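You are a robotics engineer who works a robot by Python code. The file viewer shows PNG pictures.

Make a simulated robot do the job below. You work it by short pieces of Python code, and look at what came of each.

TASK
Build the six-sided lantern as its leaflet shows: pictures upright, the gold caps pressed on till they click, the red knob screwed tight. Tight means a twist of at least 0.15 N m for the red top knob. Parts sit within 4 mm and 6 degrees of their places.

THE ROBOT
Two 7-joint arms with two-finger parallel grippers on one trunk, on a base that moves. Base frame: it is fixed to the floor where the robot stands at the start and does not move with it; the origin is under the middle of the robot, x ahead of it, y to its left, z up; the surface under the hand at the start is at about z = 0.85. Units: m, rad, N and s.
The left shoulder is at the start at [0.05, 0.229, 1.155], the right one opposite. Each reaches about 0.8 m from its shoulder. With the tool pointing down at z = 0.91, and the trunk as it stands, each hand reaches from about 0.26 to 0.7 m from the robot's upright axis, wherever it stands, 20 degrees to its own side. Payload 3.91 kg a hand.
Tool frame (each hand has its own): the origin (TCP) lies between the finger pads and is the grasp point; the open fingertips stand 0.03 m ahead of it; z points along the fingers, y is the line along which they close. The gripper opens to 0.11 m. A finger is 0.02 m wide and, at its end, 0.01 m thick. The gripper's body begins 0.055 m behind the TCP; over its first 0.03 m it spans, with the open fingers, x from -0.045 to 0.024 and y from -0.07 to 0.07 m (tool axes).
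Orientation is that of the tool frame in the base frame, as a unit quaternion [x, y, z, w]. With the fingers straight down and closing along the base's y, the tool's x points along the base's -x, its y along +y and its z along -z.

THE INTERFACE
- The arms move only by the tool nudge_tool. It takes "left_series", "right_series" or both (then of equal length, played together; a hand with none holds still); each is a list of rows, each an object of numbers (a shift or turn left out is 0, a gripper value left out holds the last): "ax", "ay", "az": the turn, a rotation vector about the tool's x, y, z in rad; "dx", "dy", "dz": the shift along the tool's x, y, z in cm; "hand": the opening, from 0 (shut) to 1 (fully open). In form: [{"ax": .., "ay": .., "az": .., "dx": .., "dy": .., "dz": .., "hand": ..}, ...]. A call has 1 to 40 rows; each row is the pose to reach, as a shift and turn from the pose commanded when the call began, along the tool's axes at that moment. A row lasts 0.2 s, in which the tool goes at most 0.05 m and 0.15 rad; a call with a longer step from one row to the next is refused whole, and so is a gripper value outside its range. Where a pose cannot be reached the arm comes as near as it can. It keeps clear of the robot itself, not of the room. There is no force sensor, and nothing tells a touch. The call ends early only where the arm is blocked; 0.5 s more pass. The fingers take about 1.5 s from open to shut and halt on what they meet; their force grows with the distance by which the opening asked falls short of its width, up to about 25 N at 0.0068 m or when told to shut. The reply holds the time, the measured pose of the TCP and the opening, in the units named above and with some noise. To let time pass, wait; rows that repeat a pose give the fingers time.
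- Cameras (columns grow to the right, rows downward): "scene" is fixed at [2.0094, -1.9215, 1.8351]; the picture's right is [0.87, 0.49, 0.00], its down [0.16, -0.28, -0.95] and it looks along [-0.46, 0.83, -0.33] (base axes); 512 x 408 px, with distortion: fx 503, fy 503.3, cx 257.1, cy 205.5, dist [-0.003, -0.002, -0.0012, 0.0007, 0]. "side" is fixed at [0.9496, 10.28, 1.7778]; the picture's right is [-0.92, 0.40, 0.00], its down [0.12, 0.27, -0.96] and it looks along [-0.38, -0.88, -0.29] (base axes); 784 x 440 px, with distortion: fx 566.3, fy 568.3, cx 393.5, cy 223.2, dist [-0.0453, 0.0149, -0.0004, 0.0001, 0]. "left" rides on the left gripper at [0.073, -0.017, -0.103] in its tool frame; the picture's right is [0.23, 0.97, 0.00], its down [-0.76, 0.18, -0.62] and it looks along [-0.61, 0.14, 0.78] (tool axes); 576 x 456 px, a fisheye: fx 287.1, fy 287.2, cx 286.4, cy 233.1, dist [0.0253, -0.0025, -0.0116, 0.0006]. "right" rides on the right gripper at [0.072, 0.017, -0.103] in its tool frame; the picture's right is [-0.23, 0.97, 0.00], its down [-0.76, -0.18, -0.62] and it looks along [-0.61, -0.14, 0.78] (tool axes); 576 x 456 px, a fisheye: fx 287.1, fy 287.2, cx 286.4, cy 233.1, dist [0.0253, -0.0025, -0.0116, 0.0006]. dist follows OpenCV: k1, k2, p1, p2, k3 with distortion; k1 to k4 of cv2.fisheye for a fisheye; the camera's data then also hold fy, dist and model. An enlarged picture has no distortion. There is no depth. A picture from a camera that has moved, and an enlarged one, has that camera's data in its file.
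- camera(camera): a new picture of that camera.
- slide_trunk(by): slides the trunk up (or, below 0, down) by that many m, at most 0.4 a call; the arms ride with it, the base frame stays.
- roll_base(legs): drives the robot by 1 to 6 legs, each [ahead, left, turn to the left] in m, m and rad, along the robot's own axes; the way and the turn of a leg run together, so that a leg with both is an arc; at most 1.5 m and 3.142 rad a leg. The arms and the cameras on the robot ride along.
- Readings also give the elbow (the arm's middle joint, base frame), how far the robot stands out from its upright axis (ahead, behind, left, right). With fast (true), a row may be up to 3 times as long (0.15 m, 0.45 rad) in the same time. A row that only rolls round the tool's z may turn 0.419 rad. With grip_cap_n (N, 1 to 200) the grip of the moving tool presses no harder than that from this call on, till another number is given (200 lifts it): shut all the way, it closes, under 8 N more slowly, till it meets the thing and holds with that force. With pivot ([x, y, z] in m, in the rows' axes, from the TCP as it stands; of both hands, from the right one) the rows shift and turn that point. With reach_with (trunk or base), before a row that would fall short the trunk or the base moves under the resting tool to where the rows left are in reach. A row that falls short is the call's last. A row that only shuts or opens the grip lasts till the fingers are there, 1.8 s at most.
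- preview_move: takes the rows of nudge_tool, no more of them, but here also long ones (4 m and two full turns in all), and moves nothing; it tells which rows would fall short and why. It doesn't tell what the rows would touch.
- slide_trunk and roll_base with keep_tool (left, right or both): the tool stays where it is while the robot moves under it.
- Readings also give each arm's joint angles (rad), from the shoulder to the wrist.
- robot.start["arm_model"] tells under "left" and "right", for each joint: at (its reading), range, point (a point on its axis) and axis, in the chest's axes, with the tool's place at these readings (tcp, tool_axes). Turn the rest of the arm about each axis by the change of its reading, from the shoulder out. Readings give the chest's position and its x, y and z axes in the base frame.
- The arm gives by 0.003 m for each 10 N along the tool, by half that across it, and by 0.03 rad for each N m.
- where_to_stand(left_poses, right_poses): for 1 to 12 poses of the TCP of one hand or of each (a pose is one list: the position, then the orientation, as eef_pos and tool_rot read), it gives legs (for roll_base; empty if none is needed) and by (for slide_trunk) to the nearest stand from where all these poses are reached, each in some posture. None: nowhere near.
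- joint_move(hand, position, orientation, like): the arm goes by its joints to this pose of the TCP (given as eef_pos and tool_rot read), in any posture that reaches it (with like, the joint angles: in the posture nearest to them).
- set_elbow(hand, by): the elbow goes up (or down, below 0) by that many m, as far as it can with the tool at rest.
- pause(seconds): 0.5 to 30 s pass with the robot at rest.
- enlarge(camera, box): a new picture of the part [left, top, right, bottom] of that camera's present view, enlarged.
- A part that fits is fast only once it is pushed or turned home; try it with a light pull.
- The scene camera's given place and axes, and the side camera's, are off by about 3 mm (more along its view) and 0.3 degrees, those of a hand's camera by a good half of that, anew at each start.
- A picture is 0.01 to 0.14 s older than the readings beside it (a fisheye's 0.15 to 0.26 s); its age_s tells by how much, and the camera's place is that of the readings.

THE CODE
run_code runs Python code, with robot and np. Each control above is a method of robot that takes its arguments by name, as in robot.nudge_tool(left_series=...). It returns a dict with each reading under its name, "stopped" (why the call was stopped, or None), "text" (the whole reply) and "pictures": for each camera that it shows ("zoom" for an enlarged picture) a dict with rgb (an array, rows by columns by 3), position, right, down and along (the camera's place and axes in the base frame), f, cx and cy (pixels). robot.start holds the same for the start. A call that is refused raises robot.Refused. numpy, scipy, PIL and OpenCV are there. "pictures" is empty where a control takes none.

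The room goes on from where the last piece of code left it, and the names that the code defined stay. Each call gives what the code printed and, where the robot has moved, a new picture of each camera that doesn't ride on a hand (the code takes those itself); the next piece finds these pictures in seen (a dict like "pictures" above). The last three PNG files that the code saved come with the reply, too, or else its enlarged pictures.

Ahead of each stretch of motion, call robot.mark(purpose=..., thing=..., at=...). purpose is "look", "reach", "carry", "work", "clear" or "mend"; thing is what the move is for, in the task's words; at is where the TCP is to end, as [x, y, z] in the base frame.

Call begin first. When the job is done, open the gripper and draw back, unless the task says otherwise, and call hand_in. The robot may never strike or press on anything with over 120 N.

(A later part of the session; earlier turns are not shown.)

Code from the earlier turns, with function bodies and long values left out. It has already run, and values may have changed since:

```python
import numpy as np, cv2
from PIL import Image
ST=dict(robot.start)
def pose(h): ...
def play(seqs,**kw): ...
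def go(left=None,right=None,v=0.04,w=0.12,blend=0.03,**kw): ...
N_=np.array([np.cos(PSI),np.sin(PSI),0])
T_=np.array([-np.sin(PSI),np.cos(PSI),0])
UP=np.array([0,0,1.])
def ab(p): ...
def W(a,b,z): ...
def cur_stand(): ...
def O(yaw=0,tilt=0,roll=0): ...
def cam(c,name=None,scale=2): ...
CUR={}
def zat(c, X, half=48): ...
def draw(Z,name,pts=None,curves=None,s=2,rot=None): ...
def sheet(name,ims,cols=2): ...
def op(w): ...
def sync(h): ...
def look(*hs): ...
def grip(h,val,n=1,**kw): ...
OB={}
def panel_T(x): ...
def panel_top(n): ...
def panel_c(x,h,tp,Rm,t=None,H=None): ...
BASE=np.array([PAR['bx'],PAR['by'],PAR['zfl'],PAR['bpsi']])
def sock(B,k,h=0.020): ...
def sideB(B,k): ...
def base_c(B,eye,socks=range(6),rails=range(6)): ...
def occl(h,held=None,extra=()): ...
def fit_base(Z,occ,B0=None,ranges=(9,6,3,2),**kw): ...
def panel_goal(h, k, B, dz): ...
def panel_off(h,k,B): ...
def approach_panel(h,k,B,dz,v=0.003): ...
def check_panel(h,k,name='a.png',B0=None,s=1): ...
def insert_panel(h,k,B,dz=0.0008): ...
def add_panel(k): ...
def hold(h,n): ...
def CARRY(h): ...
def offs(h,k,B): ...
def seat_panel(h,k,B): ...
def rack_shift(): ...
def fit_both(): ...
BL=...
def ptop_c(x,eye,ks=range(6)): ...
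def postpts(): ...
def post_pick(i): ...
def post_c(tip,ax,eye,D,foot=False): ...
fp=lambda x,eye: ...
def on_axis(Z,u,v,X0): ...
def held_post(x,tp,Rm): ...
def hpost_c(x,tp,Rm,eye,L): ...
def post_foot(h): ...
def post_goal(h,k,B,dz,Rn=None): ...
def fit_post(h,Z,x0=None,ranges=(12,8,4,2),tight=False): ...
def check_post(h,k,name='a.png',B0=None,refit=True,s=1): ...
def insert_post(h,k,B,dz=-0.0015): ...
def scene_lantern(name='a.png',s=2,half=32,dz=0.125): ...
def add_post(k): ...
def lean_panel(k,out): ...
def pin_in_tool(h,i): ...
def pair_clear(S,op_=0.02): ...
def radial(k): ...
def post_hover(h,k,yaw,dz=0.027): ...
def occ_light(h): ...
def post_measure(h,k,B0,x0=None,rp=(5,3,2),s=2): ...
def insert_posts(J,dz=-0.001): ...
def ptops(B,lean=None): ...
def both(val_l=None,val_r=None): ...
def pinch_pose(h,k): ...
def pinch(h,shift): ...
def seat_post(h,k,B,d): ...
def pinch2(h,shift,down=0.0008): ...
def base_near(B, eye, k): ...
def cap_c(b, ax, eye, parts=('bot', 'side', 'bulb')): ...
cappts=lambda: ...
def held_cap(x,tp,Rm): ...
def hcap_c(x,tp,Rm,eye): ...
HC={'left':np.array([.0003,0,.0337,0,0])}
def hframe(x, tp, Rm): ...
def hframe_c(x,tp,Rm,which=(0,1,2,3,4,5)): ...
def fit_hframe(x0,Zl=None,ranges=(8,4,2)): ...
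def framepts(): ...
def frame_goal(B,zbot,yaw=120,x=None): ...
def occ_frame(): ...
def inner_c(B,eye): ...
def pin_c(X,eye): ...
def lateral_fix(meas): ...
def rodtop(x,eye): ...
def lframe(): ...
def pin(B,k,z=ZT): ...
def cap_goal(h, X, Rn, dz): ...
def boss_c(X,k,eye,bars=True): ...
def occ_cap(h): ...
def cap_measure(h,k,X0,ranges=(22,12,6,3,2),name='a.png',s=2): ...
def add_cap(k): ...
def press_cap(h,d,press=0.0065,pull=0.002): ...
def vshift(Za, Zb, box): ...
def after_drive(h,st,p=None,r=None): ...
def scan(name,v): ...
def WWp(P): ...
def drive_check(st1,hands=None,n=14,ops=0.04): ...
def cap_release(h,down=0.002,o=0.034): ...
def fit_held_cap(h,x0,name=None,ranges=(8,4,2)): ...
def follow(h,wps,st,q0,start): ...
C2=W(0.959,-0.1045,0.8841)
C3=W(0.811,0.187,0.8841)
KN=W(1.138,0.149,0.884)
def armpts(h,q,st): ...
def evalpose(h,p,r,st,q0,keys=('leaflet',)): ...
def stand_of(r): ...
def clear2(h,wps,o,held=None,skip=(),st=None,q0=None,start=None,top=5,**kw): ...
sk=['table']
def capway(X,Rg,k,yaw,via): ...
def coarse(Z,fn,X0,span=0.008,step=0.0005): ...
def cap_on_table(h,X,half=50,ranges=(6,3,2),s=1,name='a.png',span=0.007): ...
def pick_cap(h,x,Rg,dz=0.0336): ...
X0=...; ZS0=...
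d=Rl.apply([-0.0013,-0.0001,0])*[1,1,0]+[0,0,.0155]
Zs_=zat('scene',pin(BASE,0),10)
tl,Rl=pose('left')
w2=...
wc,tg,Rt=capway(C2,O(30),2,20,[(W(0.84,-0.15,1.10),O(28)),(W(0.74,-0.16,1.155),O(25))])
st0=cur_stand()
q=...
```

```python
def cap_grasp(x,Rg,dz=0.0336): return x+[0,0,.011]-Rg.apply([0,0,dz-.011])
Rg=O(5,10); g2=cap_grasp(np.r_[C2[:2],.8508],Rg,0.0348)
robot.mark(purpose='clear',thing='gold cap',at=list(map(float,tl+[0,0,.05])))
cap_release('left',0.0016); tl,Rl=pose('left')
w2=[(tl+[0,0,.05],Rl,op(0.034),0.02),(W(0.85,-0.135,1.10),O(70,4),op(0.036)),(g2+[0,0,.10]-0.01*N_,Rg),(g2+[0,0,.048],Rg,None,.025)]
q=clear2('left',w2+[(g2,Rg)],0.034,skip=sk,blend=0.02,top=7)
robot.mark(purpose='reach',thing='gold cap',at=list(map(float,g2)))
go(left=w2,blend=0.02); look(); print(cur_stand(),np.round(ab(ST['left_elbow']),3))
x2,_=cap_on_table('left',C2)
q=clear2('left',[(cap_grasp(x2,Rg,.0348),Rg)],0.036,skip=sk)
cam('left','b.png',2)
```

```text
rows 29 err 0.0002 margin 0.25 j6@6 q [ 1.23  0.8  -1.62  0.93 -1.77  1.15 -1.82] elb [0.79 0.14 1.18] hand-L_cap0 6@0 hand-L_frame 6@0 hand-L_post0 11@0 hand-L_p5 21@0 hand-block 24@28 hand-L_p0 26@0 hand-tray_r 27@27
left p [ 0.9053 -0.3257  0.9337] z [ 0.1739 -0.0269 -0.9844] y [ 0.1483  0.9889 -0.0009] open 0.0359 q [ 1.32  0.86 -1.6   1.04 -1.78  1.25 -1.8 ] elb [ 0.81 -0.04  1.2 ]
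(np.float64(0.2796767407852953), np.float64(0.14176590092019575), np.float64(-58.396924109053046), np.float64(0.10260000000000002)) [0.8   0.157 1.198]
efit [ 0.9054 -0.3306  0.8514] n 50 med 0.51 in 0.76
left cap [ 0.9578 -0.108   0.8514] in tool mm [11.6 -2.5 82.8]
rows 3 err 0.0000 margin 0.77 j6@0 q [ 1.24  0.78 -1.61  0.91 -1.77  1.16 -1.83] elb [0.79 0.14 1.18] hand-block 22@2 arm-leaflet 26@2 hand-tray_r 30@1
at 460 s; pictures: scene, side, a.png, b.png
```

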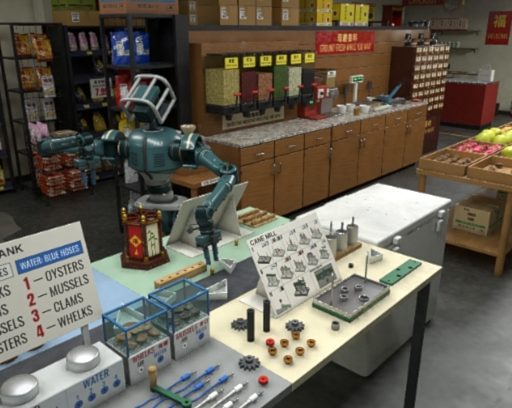

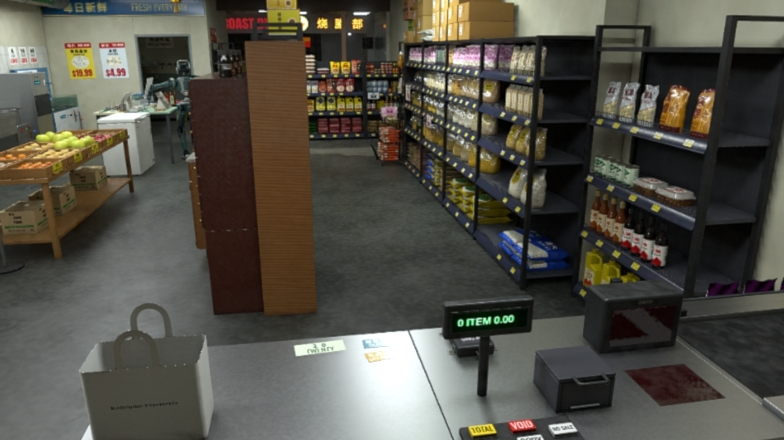

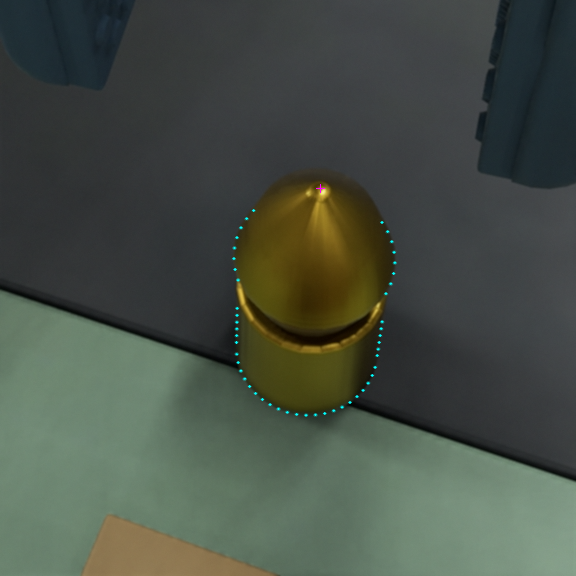

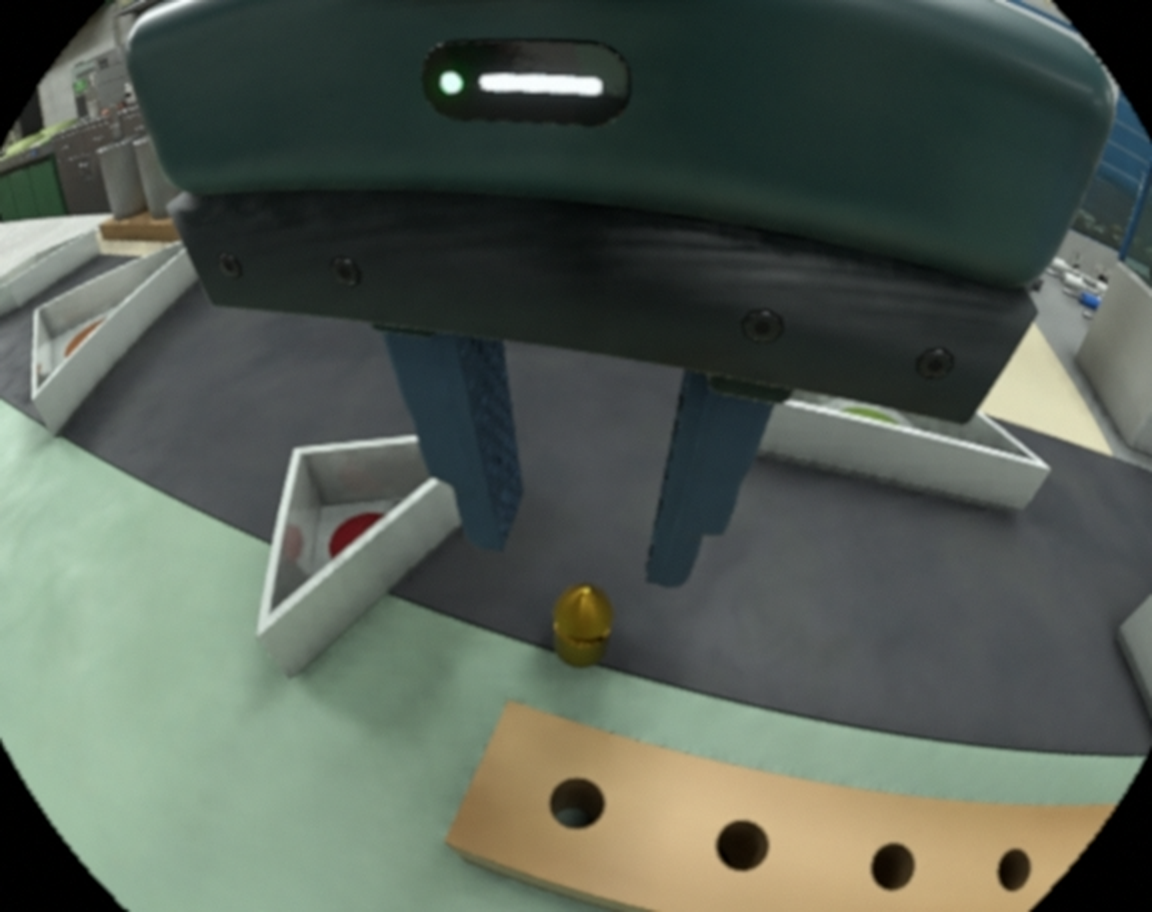

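```python
def pick_cap(h,x,Rg,dz=0.0336):
    g=cap_grasp(x,Rg,dz)
    go(**{h:[(g+[0,0,.028],Rg,None,0.012),(g,Rg,None,0.01)]},blend=0.005); look()
    xb,im=cap_on_table(h,x,half=60,name=None,span=0.003); tp,Rm=pose(h); t=Rm.inv().apply(xb-tp); tm=Rm.inv().apply(xb+[0,0,.011]-tp)
    if abs(tm[0])>0.003 or abs(tm[1])>0.003: print('off!'); Image.fromarray(im).save('c.png'); return False
    grip(h,0); look(); up=Rm.inv().apply(-UP); HC[h],im2=fit_held_cap(h,np.array([t[0],0,t[2],up[0]/up[2],0])); sheet('c.png',[im,im2]); return True
if pick_cap('left',x2,Rg,0.0348):
    print(HC['left']); tl,Rl=pose('left'); tg,Rt=cap_goal('left',pin(BL,2),O(0,10),0.017)
    wc=[(tl+[0,0,.05],Rl,None,0.02),(W(0.85,-0.16,1.09),Rt),(W(0.74,-0.165,1.16),Rt),(tg+[0,0,.04],Rt,None,0.03),(tg,Rt,None,0.012)]
    q=clear2('left',wc,0.017,held=cappts(),skip=sk,blend=0.02,top=9)
```

```text
left p [ 0.9035 -0.3268  0.8868] z [ 0.1739 -0.0268 -0.9844] y [ 0.1463  0.9892 -0.0011] open 0.0359 q [ 1.24  0.79 -1.61  0.93 -1.78  1.16 -1.82] elb [ 0.8  -0.05  1.18]
efit [ 0.9067 -0.3288  0.8511] n 50 med 0.47 in 0.80
left cap [ 0.9586 -0.1059  0.8511] in tool mm [ 1.7 -0.6 34.5]
opening 0.0175 None
efit [ 0.0018 -0.0001  0.0345] n 22 med 0.21 in 0.86
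[ 0.0018 -0.0001  0.0345  0.1788  0.    ]
rows 23 err 0.0001 margin 0.17 j6@16 q [ 1.64  0.4  -1.51  1.89 -1.59  1.77 -0.64] elb [0.74 0.02 1.28] held-L_post2 6@22 hand-L_post2 11@22 held-L_frame 16@22 hand-L_frame 20@22 hand-block 22@0 hand-rod 25@15 held-block 25@0 arm-leaflet 28@0 held-L_cap0 29@13
at 464 s; pictures: scene, side, c.png
```

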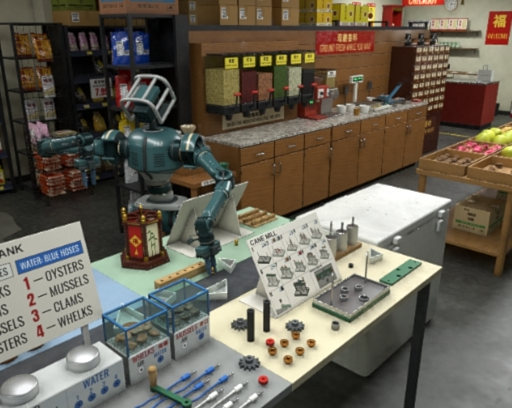

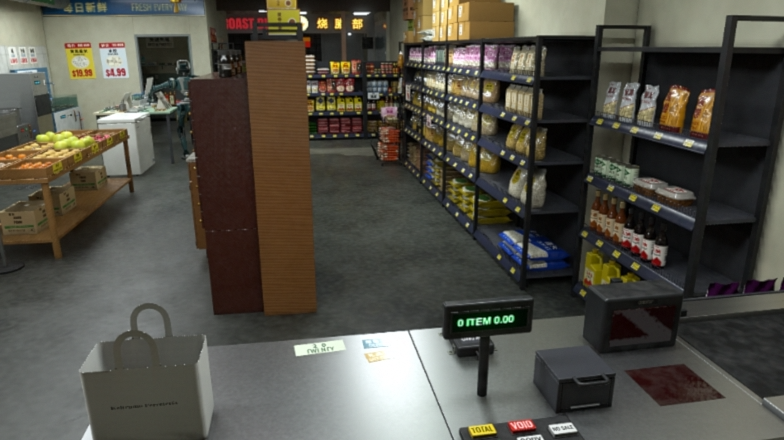

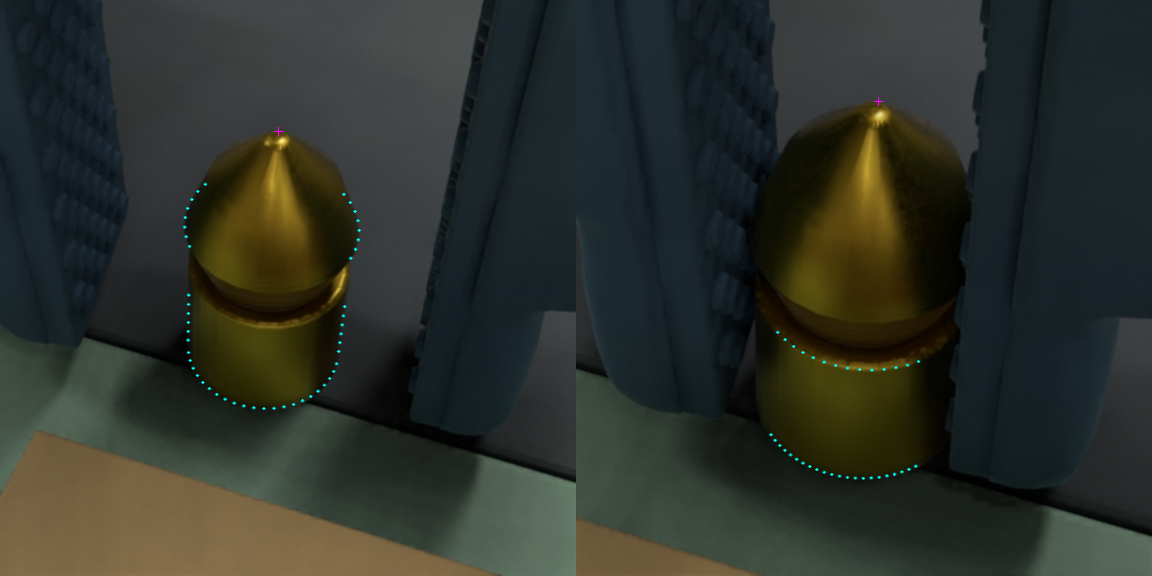

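```python
robot.mark(purpose='carry',thing='gold cap',at=list(map(float,tg-[0,0,.017])))
go(left=wc,blend=0.02); look()
X2,d,_=cap_measure('left',2,pin(BL,2),ranges=(30,18,10,5,3,2))
cam('scene'); ZS0=zat('scene',pin(BASE,2),10); draw(ZS0,'b.png');
```

```text
left p [ 0.4892 -0.2914  1.109 ] z [ 0.1734 -0.0428 -0.9839] y [ 0.2353  0.9719 -0.0008] open 0.0175 q [ 1.7   0.4  -1.59  1.9  -1.56  1.71 -0.64] elb [ 0.72 -0.15  1.3 ]
efit [ 0.4944 -0.2945  1.0585] n 63 med 0.91 in 0.57
left boss [ 0.4944 -0.2945  1.0585] cap off mm [-2.4  0.1 15.2] tool [ 2.3 -0.5 -0.4] tilt [-1.5  1.5]
at 469 s; pictures: scene, side, a.png, b.png
```

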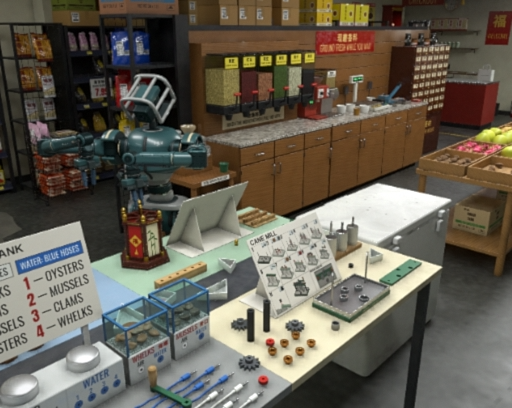

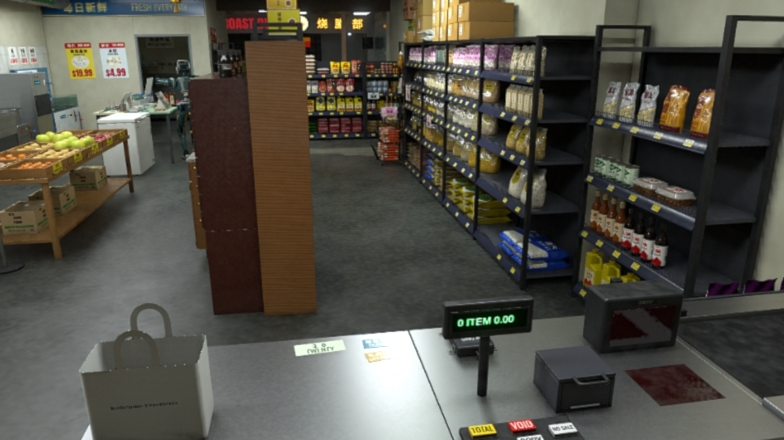

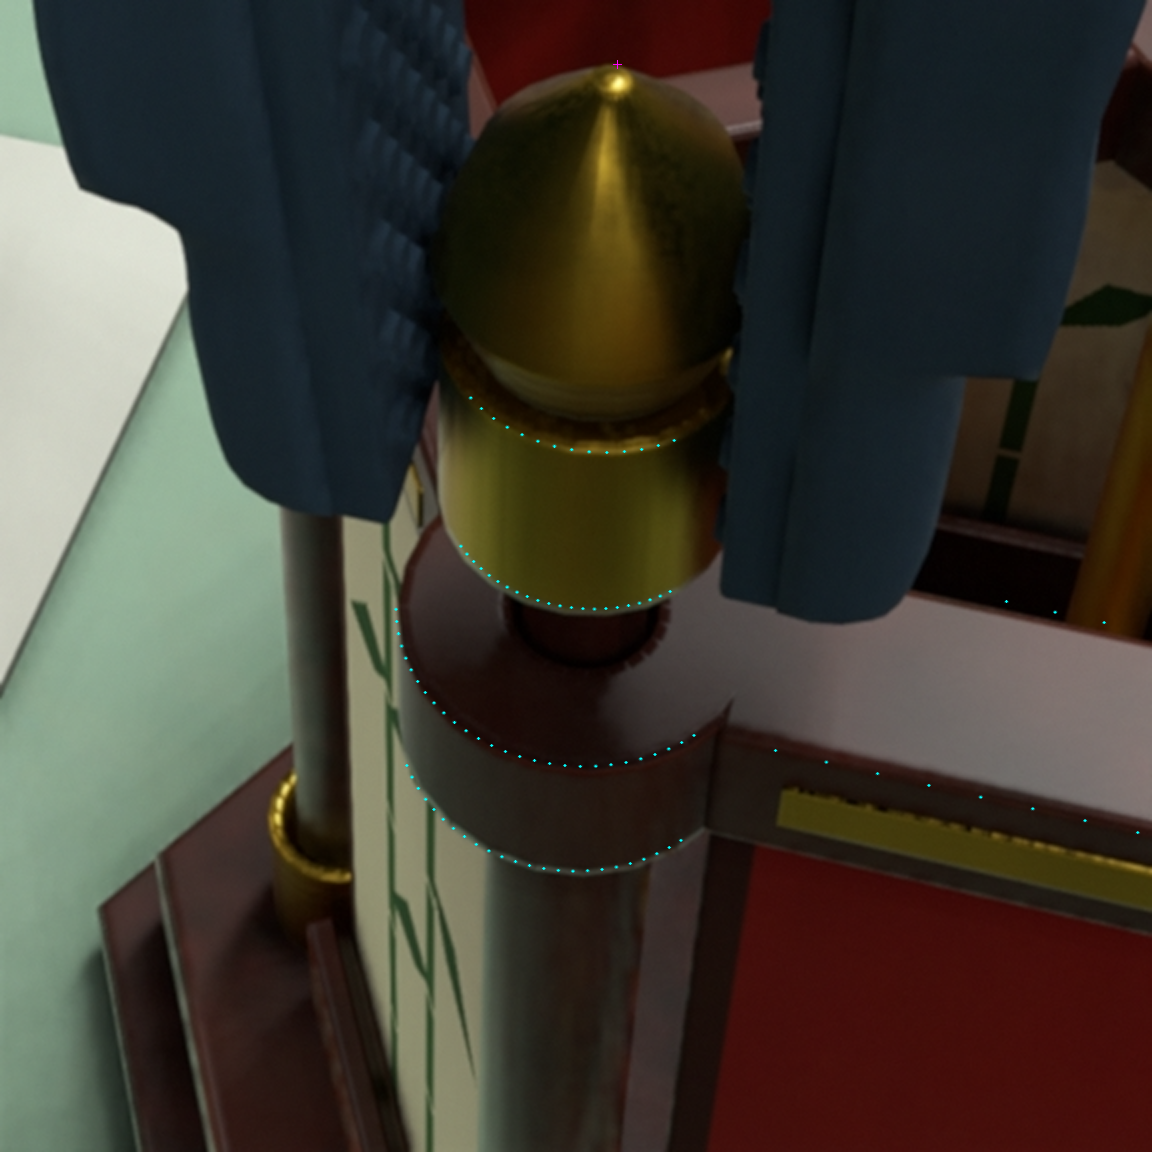

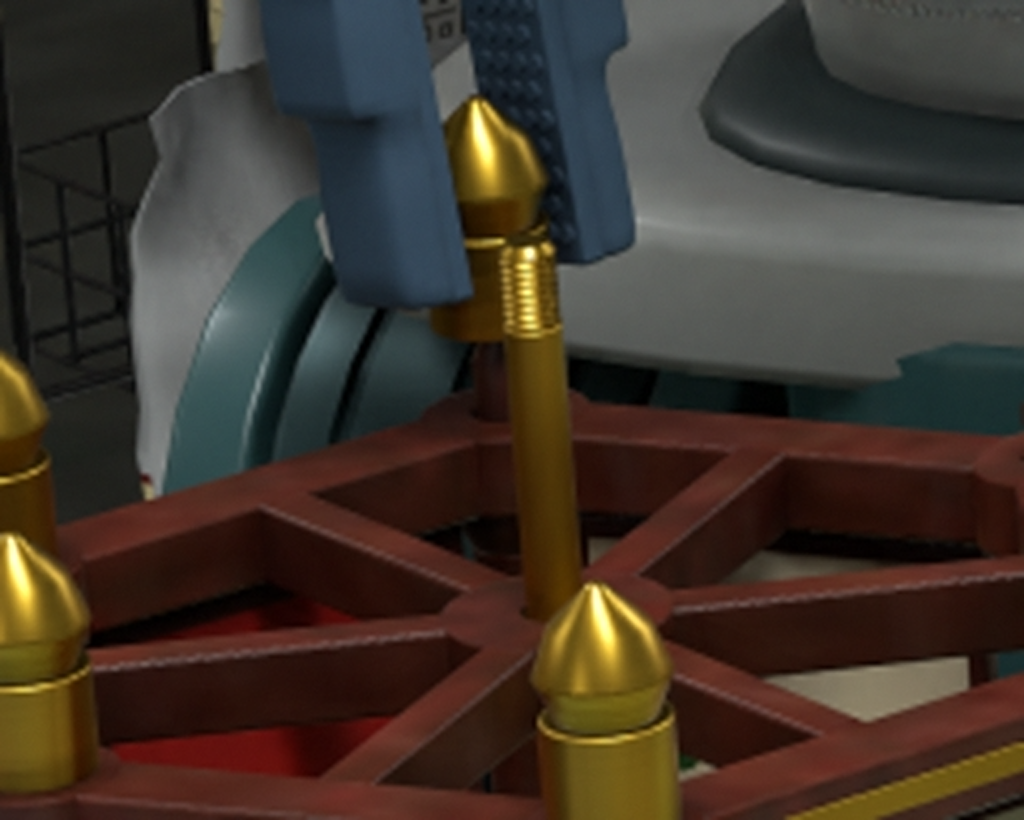

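```python
tl,Rl=pose('left'); d=0.0008*(-N_)+(-0.0003)*T_+[0,0,.0131]
robot.mark(purpose='work',thing='gold cap',at=list(map(float,tl-d)))
press_cap('left',d,press=0.007,pull=0.0024)
cam('scene'); Zs_=zat('scene',pin(BASE,2),10); draw(Zs_,'b.png'); print('rim',vshift(ZS0,Zs_,(250,400,470,520)),'rim2',vshift(ZS0,Zs_,(600,390,800,520)),'finger',vshift(ZS0,Zs_,(260,20,420,130)))
_,d2,_=cap_measure('left',2,X2+[0,0,.003],ranges=(12,6,3,2),s=2)
```

```text
left p [ 0.49   -0.2914  1.0974] z [ 0.1734 -0.0428 -0.9839] y [ 0.2353  0.9719 -0.0008] open 0.0175 q [ 1.68  0.4  -1.6   1.9  -1.58  1.7  -0.63] elb [ 0.73 -0.15  1.29]
travel mm [  1.8   1.2 -11.2] expected z -10.700000000000001
rim (np.int64(3), np.int64(-12), 0.9029493927955627) rim2 (np.int64(2), np.int64(-16), 0.9236093163490295) finger (np.int64(7), np.int64(25), 0.7324215173721313)
efit [ 0.4946 -0.2936  1.0617] n 49 med 0.78 in 0.61
left boss [ 0.4946 -0.2936  1.0617] cap off mm [-0.8  0.5  0.9] tool [ 0.8  0.3 -0.2] tilt [-0.7 -0.9]
at 472 s; pictures: scene, side, b.png, a.png
```

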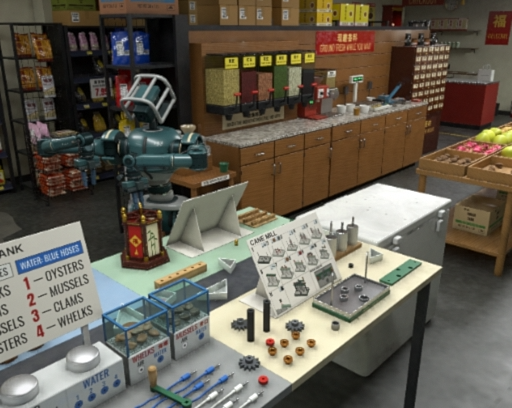

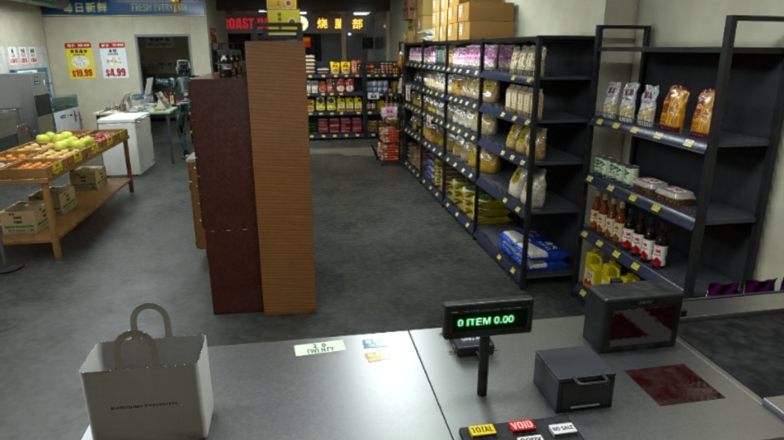

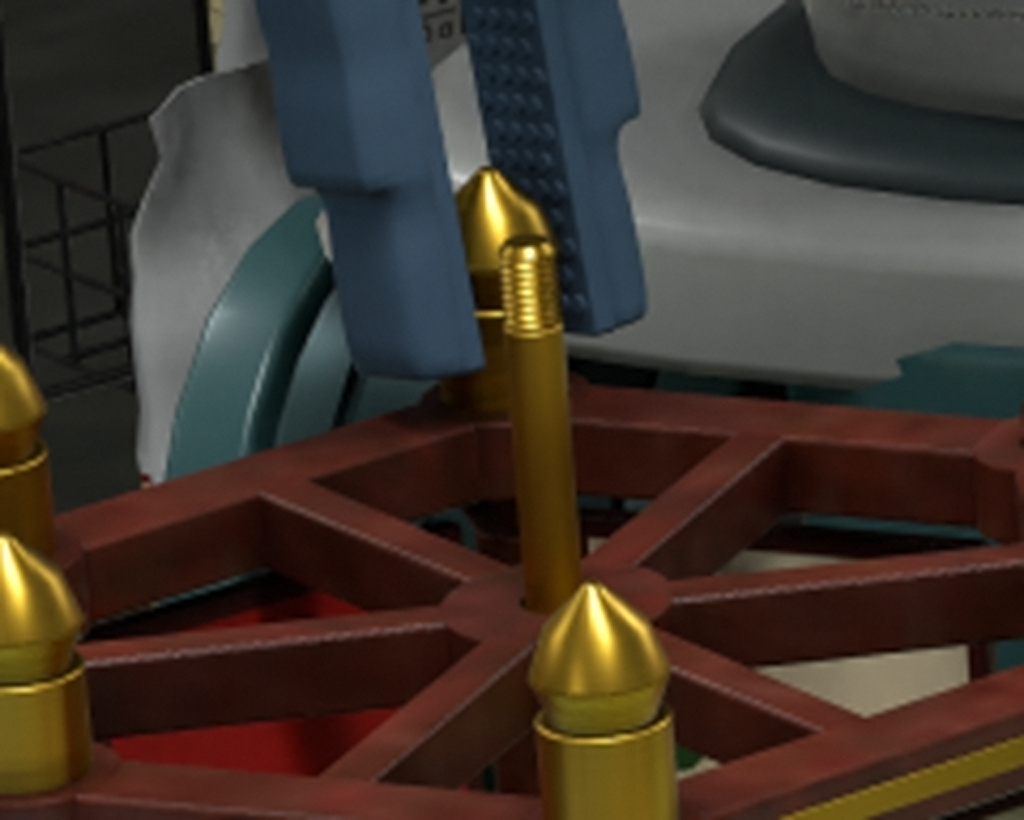

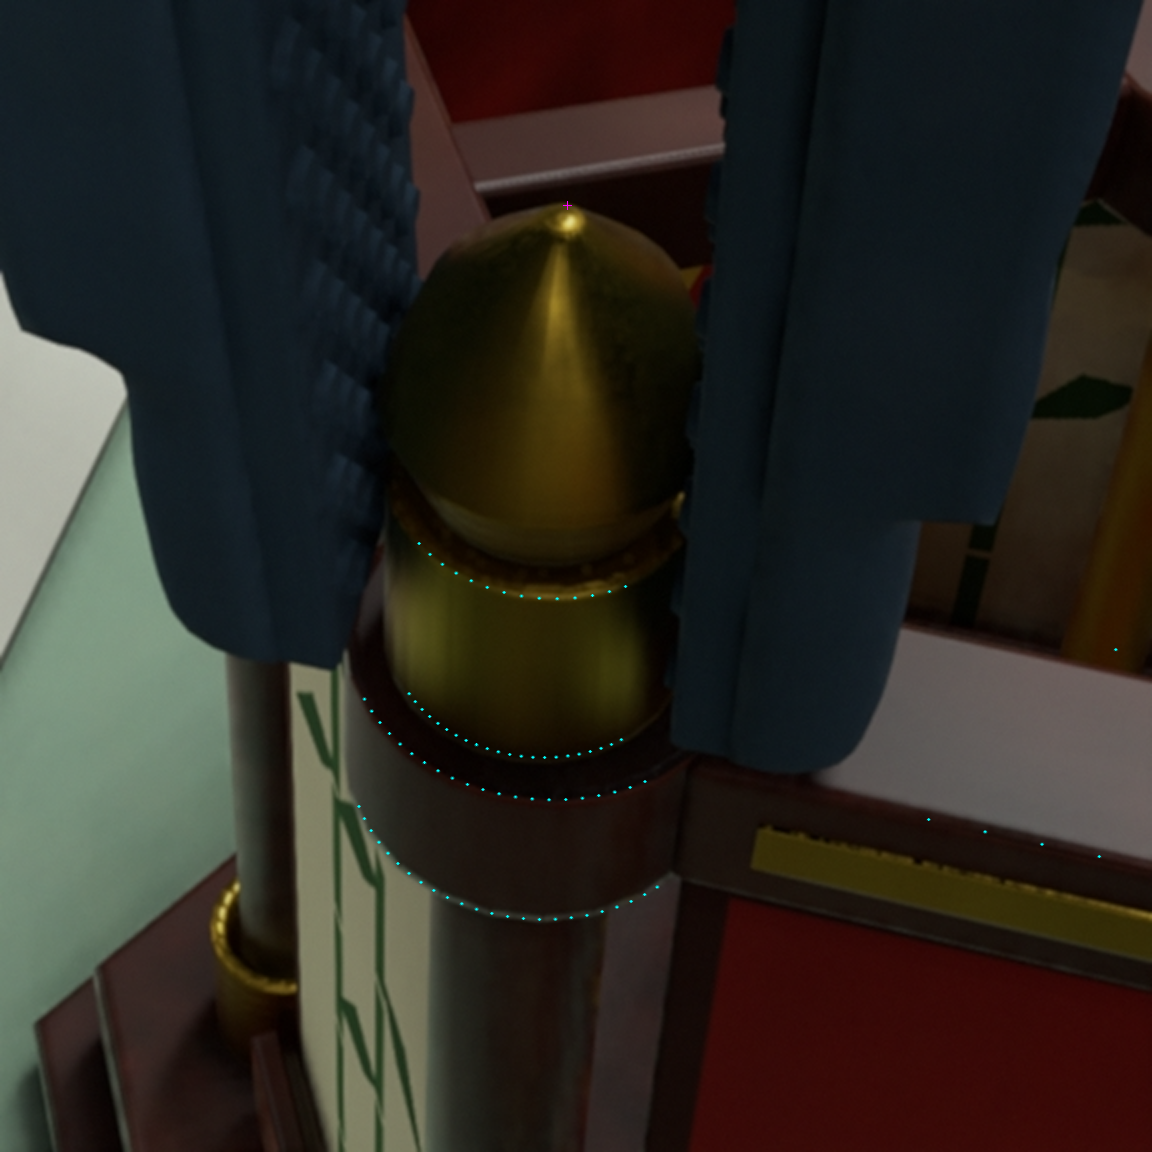

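```python
ZH0=zat('scene',pin(BASE,0),10); ZH3=zat('scene',(pin(BASE,4)+pin(BASE,3))/2,10)
add_cap(2); OB.pop('c3',None); tl,Rl=pose('left')
for yw in (90,120,160):
    w3=[(tl+[0,0,.055],Rl,op(0.034),0.02),(W(0.68,-0.09,1.18),O(yw*.35,4),op(0.038)),(W(0.835,0.10,1.17),O(yw*.9)),(W(0.83,0.18,1.06),O(yw)),(C3+[0,0,.048]+0.003*N_,O(yw),None,.025)]
    q=clear2('left',w3+[(C3,O(yw))],0.034,skip=sk+['L_cap2','L_frame','L_post2','L_p1','L_p2'],blend=0.02,top=5)
    HC0=HC['left']; HC['left']=np.array([0,0,.0336,0,0]); tg,Rt=cap_goal('left',pin(BL,1),O(200),0.017); HC['left']=HC0
    wc=[(C3+[0,0,.05]+0.004*N_,O(yw),None,0.02),(W(0.84,0.12,1.10),O(yw+10)),(W(0.82,0.02,1.18),O((yw+200)/2)),(W(0.68,-0.10,1.175),O(190)),(tg+[0,0,.035],Rt,None,0.03),(tg,Rt,None,0.012)]
    q=clear2('left',wc,0.017,held=cappts(),q0=q,start=(C3,O(yw)),skip=sk+['L_post1','L_frame'],blend=0.02,top=5)
```

```text
rows 27 err 0.0000 margin 0.12 j6@14 q [ 1.52  1.78 -2.19  2.01 -1.88  0.97 -0.23] elb [0.74 0.42 1.25] arm-leaflet 23@26 hand-leaflet 31@12 hand-L_cap3 43@0 hand-rod 44@4 hand-L_post3 53@0
rows 28 err 0.0001 margin 0.16 j6@14 q [ 1.76  0.75 -1.66  1.98 -1.43  1.55  2.59] elb [0.79 0.12 1.3 ] arm-leaflet 24@0 held-leaflet 29@19 held-L_p1 32@27 hand-leaflet 33@19 held-L_p0 33@27
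rows 31 err 0.0000 margin 0.12 j6@18 q [ 1.55  1.78 -2.21  2.01 -1.89  0.98  0.29] elb [0.74 0.42 1.25] arm-leaflet 23@30 hand-leaflet 31@14 hand-L_cap3 43@0 hand-rod 44@5 hand-L_post3 53@0
rows 24 err 0.0001 margin 0.17 j6@12 q [ 1.77  0.75 -1.67  1.98 -1.42  1.55  2.59] elb [0.79 0.12 1.3 ] arm-leaflet 23@0 held-leaflet 29@15 held-L_p1 32@23 hand-leaflet 33@15 held-L_p0 33@23
rows 36 err 0.0000 margin 0.12 j6@23 q [ 1.58  1.79 -2.24  2.01 -1.89  0.99  0.99] elb [0.74 0.42 1.24] arm-leaflet 22@35 hand-leaflet 30@18 hand-L_cap3 43@0 hand-rod 45@5 hand-L_post3 53@0
rows 23 err 0.0001 margin 0.17 j6@11 q [ 1.78  0.75 -1.68  1.98 -1.42  1.54  2.59] elb [0.79 0.12 1.31] arm-leaflet 23@0 held-leaflet 29@14 held-L_p1 32@22 hand-leaflet 33@14 held-L_p0 33@22
at 472 s; pictures: 1122_zoom.png, 1123_zoom.png
```

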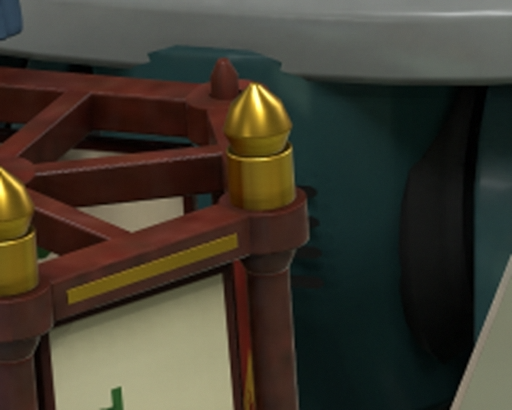

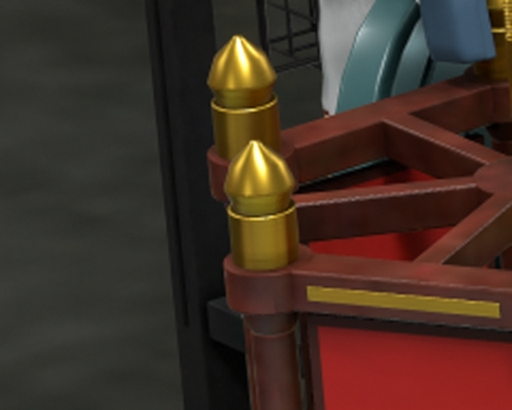

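```python
def cap_release(h,down=0.002,o=0.034):
    tp,Rm=pose(h); play({h:[(tp-[0,0,down/2],Rm,None),(tp-[0,0,down],Rm,None),(tp-[0,0,down],Rm,op(o))]}); sync(h)
robot.mark(purpose='clear',thing='gold cap',at=list(map(float,tl+[0,0,.055])))
cap_release('left',0.0028); tl,Rl=pose('left'); yw=100
w3=[(tl+[0,0,.055],Rl,op(0.034),0.02),(W(0.68,-0.09,1.18),O(yw*.35,4),op(0.038)),(W(0.835,0.10,1.17),O(yw*.9)),(W(0.83,0.18,1.06),O(yw)),(C3+[0,0,.055]+0.003*N_,O(yw),None,.025)]
robot.mark(purpose='reach',thing='gold cap',at=list(map(float,C3)))
go(left=w3,blend=0.02,w=0.135); look(); print(cur_stand(),np.round(ab(ST['left_elbow']),3))
x3,_=cap_on_table('left',C3)
q=clear2('left',[(cap_grasp(x3,O(yw)),O(yw))],0.038,skip=sk)
cam('scene'); draw(zat('scene',W(0.78,0.2,1.08),50),'c.png'); cam('left','b.png',2)
Za=zat('scene',pin(BASE,0),10); print('s0 collar',vshift(Za,ZH0,(485,505,620,570)),'s0 cap',vshift(Za,ZH0,(455,280,600,420)))
```

```text
left p [ 0.4911 -0.2918  1.0955] z [ 0.1734 -0.0429 -0.9839] y [ 0.2373  0.9714 -0.0006] open 0.0343 q [ 1.67  0.4  -1.6   1.9  -1.59  1.69 -0.63] elb [ 0.73 -0.15  1.28]
left p [ 0.8354 -0.0087  0.9392] z [-0.0029 -0.0027 -1.    ] y [-0.9981  0.0622  0.0027] open 0.0386 q [ 1.6   1.9  -2.05  2.1  -1.82  1.19 -0.14] elb [0.8  0.27 1.25]
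(np.float64(0.2813671147637323), np.float64(0.14073505863690358), np.float64(-58.396924109053046), np.float64(0.10420000000000007)) [0.711 0.446 1.247]
efit [ 0.8368 -0.0168  0.8511] n 50 med 0.47 in 0.82
left cap [0.8172 0.1807 0.8511] in tool mm [ 7.2 -3.2 88. ]
rows 3 err 0.0000 margin 0.35 j3@2 q [ 1.57  1.76 -2.22  1.99 -1.87  0.98 -0.06] elb [0.74 0.42 1.25] arm-leaflet 28@1 hand-leaflet 44@0
s0 collar (np.int64(-1), np.int64(-6), 0.9515807628631592) s0 cap (np.int64(-2), np.int64(-5), 0.9743508696556091)
at 479 s; pictures: scene, side, a.png, c.png, b.png
```

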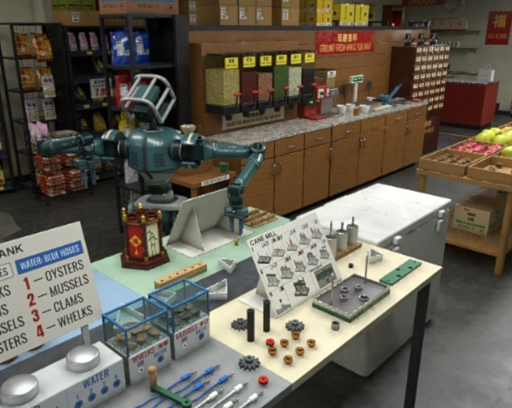

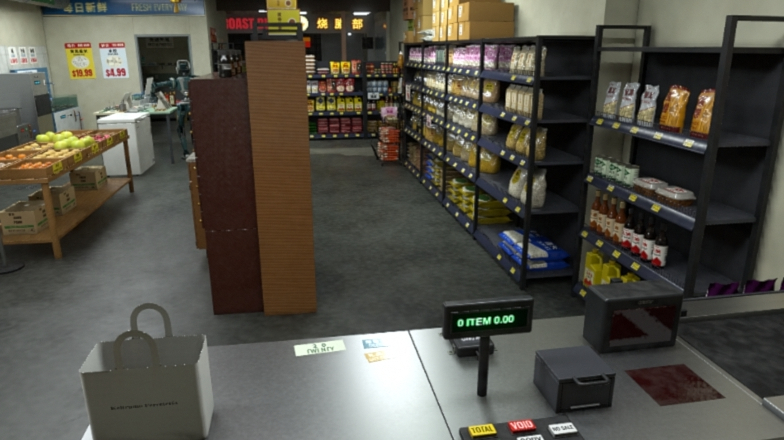

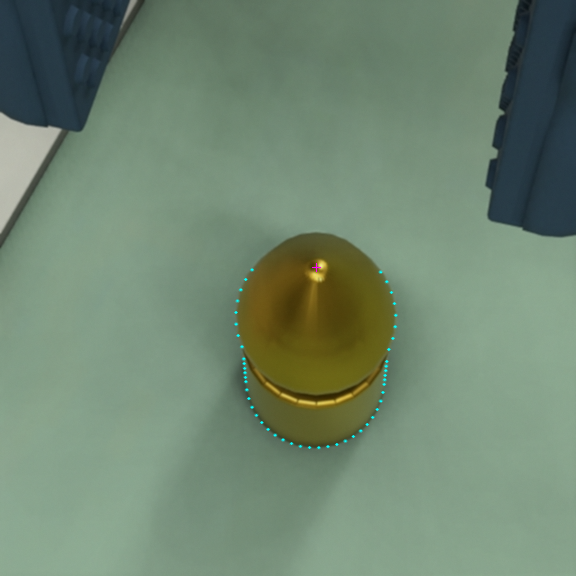

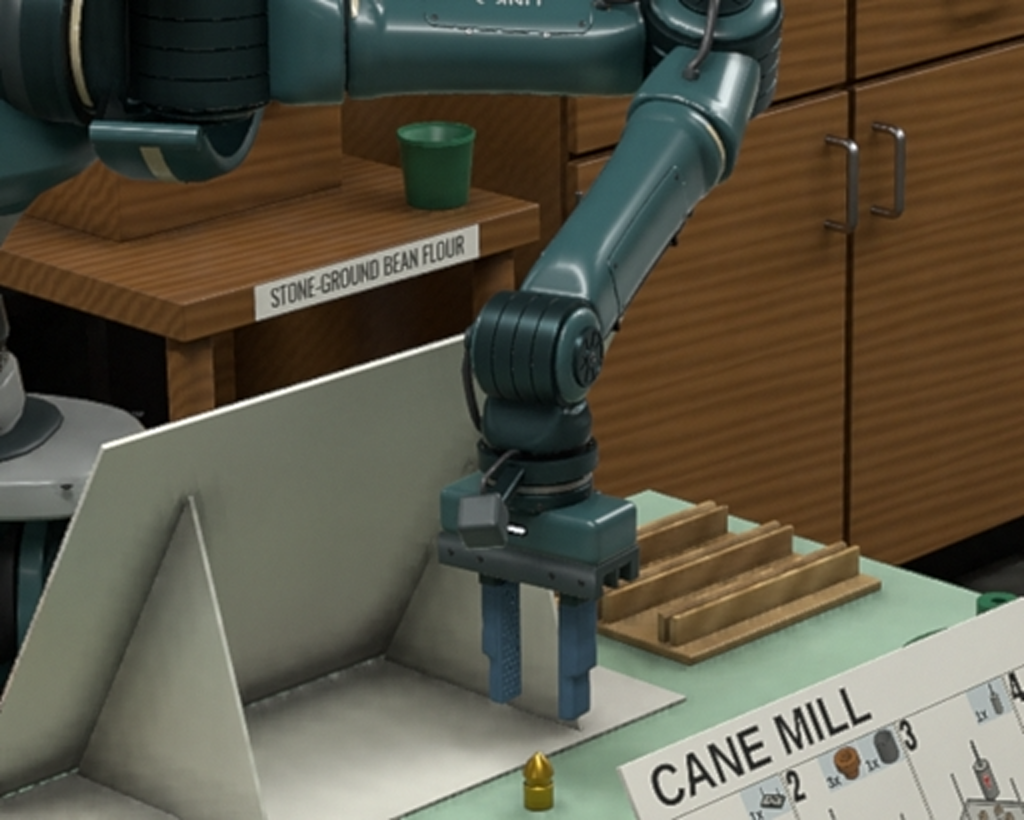

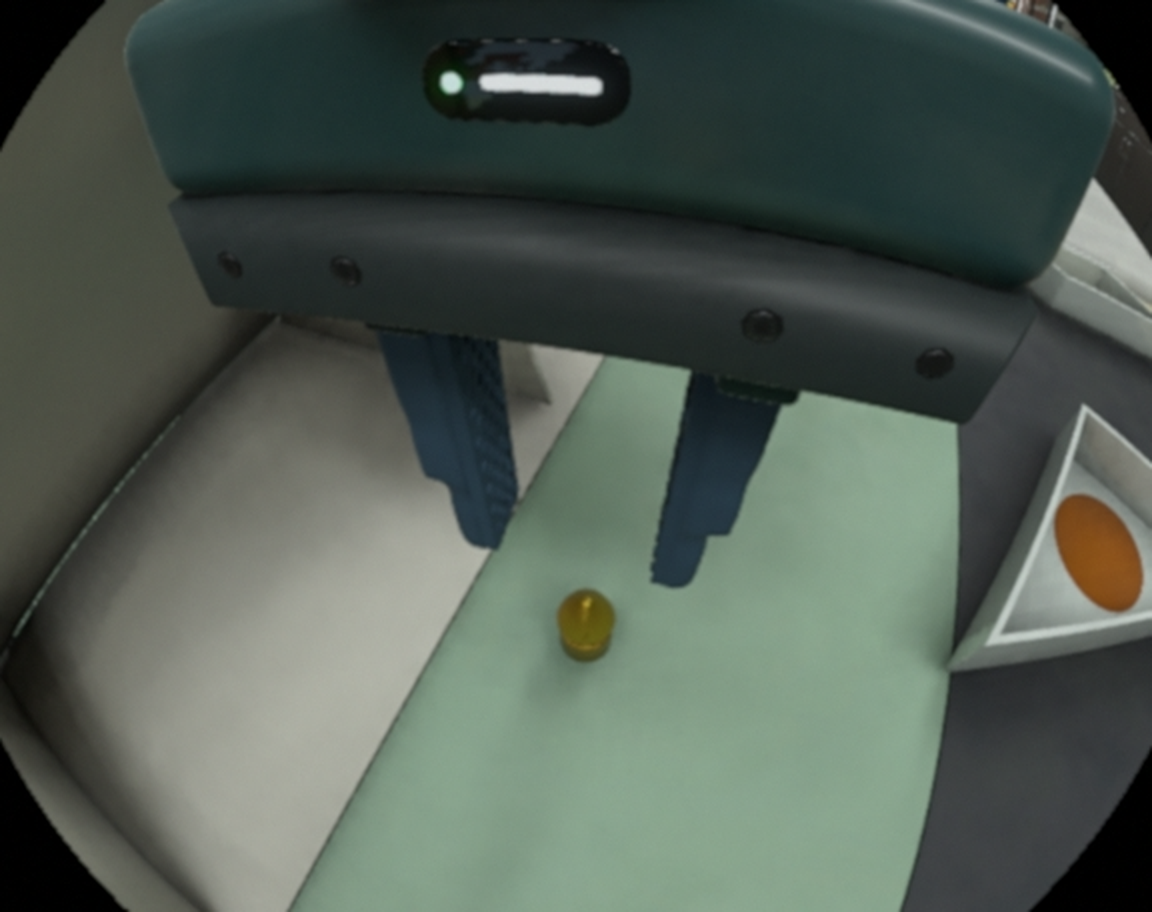

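```python
pB=CUR['left']
if pick_cap('left',x3,O(yw)):
    print(HC['left']); tl,Rl=pose('left'); tg,Rt=cap_goal('left',pin(BL,1),O(180),0.017)
    wc=[(tl+[0,0,.05]+0.004*N_,Rl,None,0.02),(W(0.84,0.12,1.10),O(yw+10)),(W(0.82,0.02,1.18),O(140)),(W(0.68,-0.10,1.175),O(172)),(tg+[0,0,.035],Rt,None,0.03),(tg,Rt,None,0.012)]
    q=clear2('left',wc,0.017,held=cappts(),skip=sk+['L_post1','L_frame'],blend=0.02,top=6)
```

```text
left p [ 0.8385 -0.0151  0.8864] z [ 0.0029  0.0027 -1.    ] y [-0.9981  0.0608 -0.0027] open 0.0386 q [ 1.5   1.75 -2.16  1.99 -1.86  0.97 -0.06] elb [0.82 0.23 1.25]
efit [ 0.8371 -0.0169  0.8515] n 50 med 0.36 in 0.86
left cap [0.8176 0.1807 0.8515] in tool mm [ 0.9  0.6 34.9]
opening 0.0175 None
efit [0.0009 0.0001 0.0349] n 22 med 0.29 in 1.00
[ 0.0009  0.0001  0.0349 -0.0002  0.    ]
rows 24 err 0.0001 margin 0.16 j6@12 q [ 1.74  0.75 -1.64  1.98 -1.44  1.57  2.25] elb [0.79 0.12 1.3 ] held-leaflet 29@15 arm-leaflet 30@0 hand-leaflet 32@16 held-L_p1 33@23 held-L_p0 35@23 hand-L_p1 37@23
at 483 s; pictures: scene, side, c.png
```

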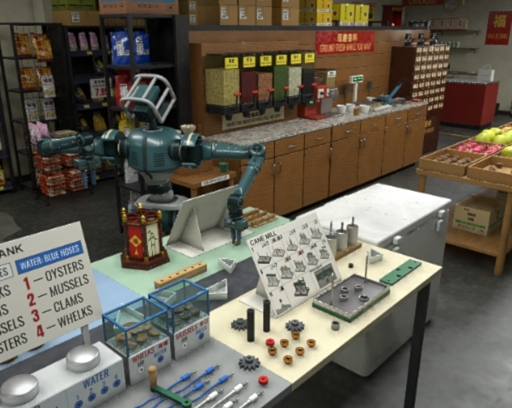

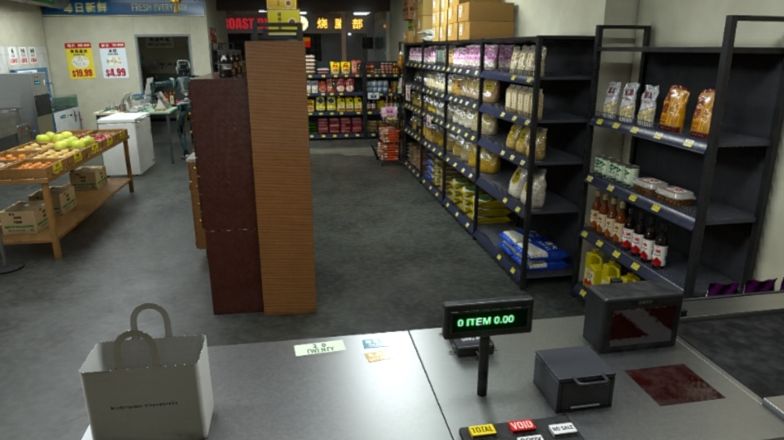

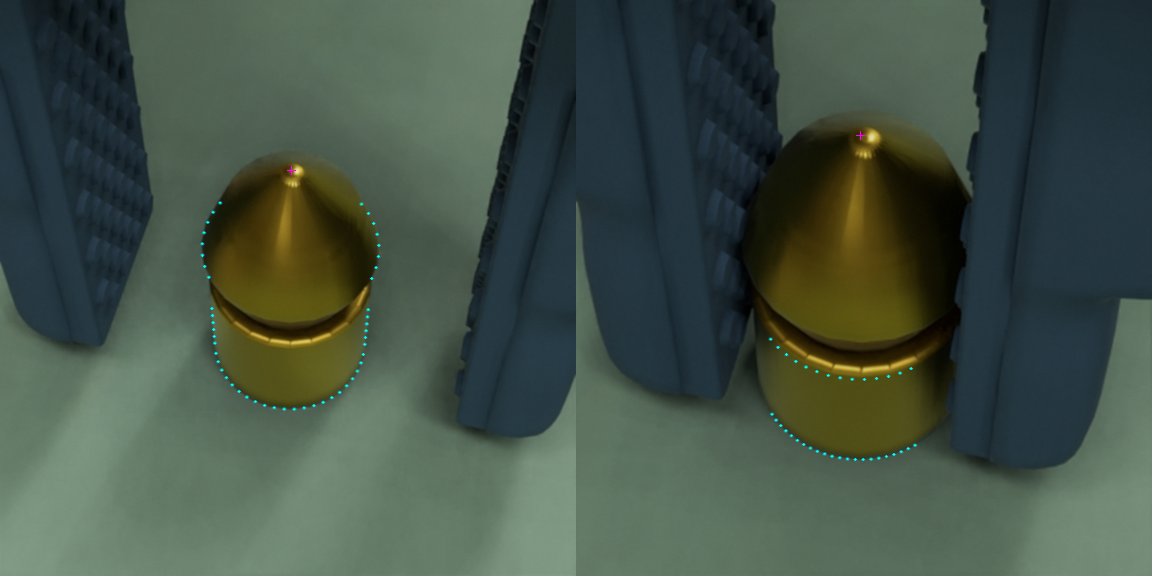

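```python
tg=tg+[0,0,.001]; wc[-1]=(tg,Rt,None,0.012)
robot.mark(purpose='carry',thing='gold cap',at=list(map(float,tg-[0,0,.018])))
go(left=wc,blend=0.02); look()
X1,d,_=cap_measure('left',1,pin(BL,1),ranges=(30,18,10,5,3,2))
cam('scene'); ZS0=zat('scene',pin(BASE,1),10); draw(ZS0,'b.png');
```

```text
left p [ 0.5763 -0.2688  1.1098] z [-0.0013  0.0062 -1.    ] y [-0.2324 -0.9726 -0.0057] open 0.0175 q [ 1.72  0.75 -1.61  1.98 -1.44  1.59  2.24] elb [ 0.8  -0.07  1.29]
efit [ 0.576  -0.2707  1.0583] n 50 med 1.22 in 0.42
left boss [ 0.576  -0.2707  1.0583] cap off mm [-0.9  0.1 16.5] tool [-0.9  0.1  0. ] tilt [ 0.9 -4.2]
at 488 s; pictures: scene, side, a.png, b.png
```

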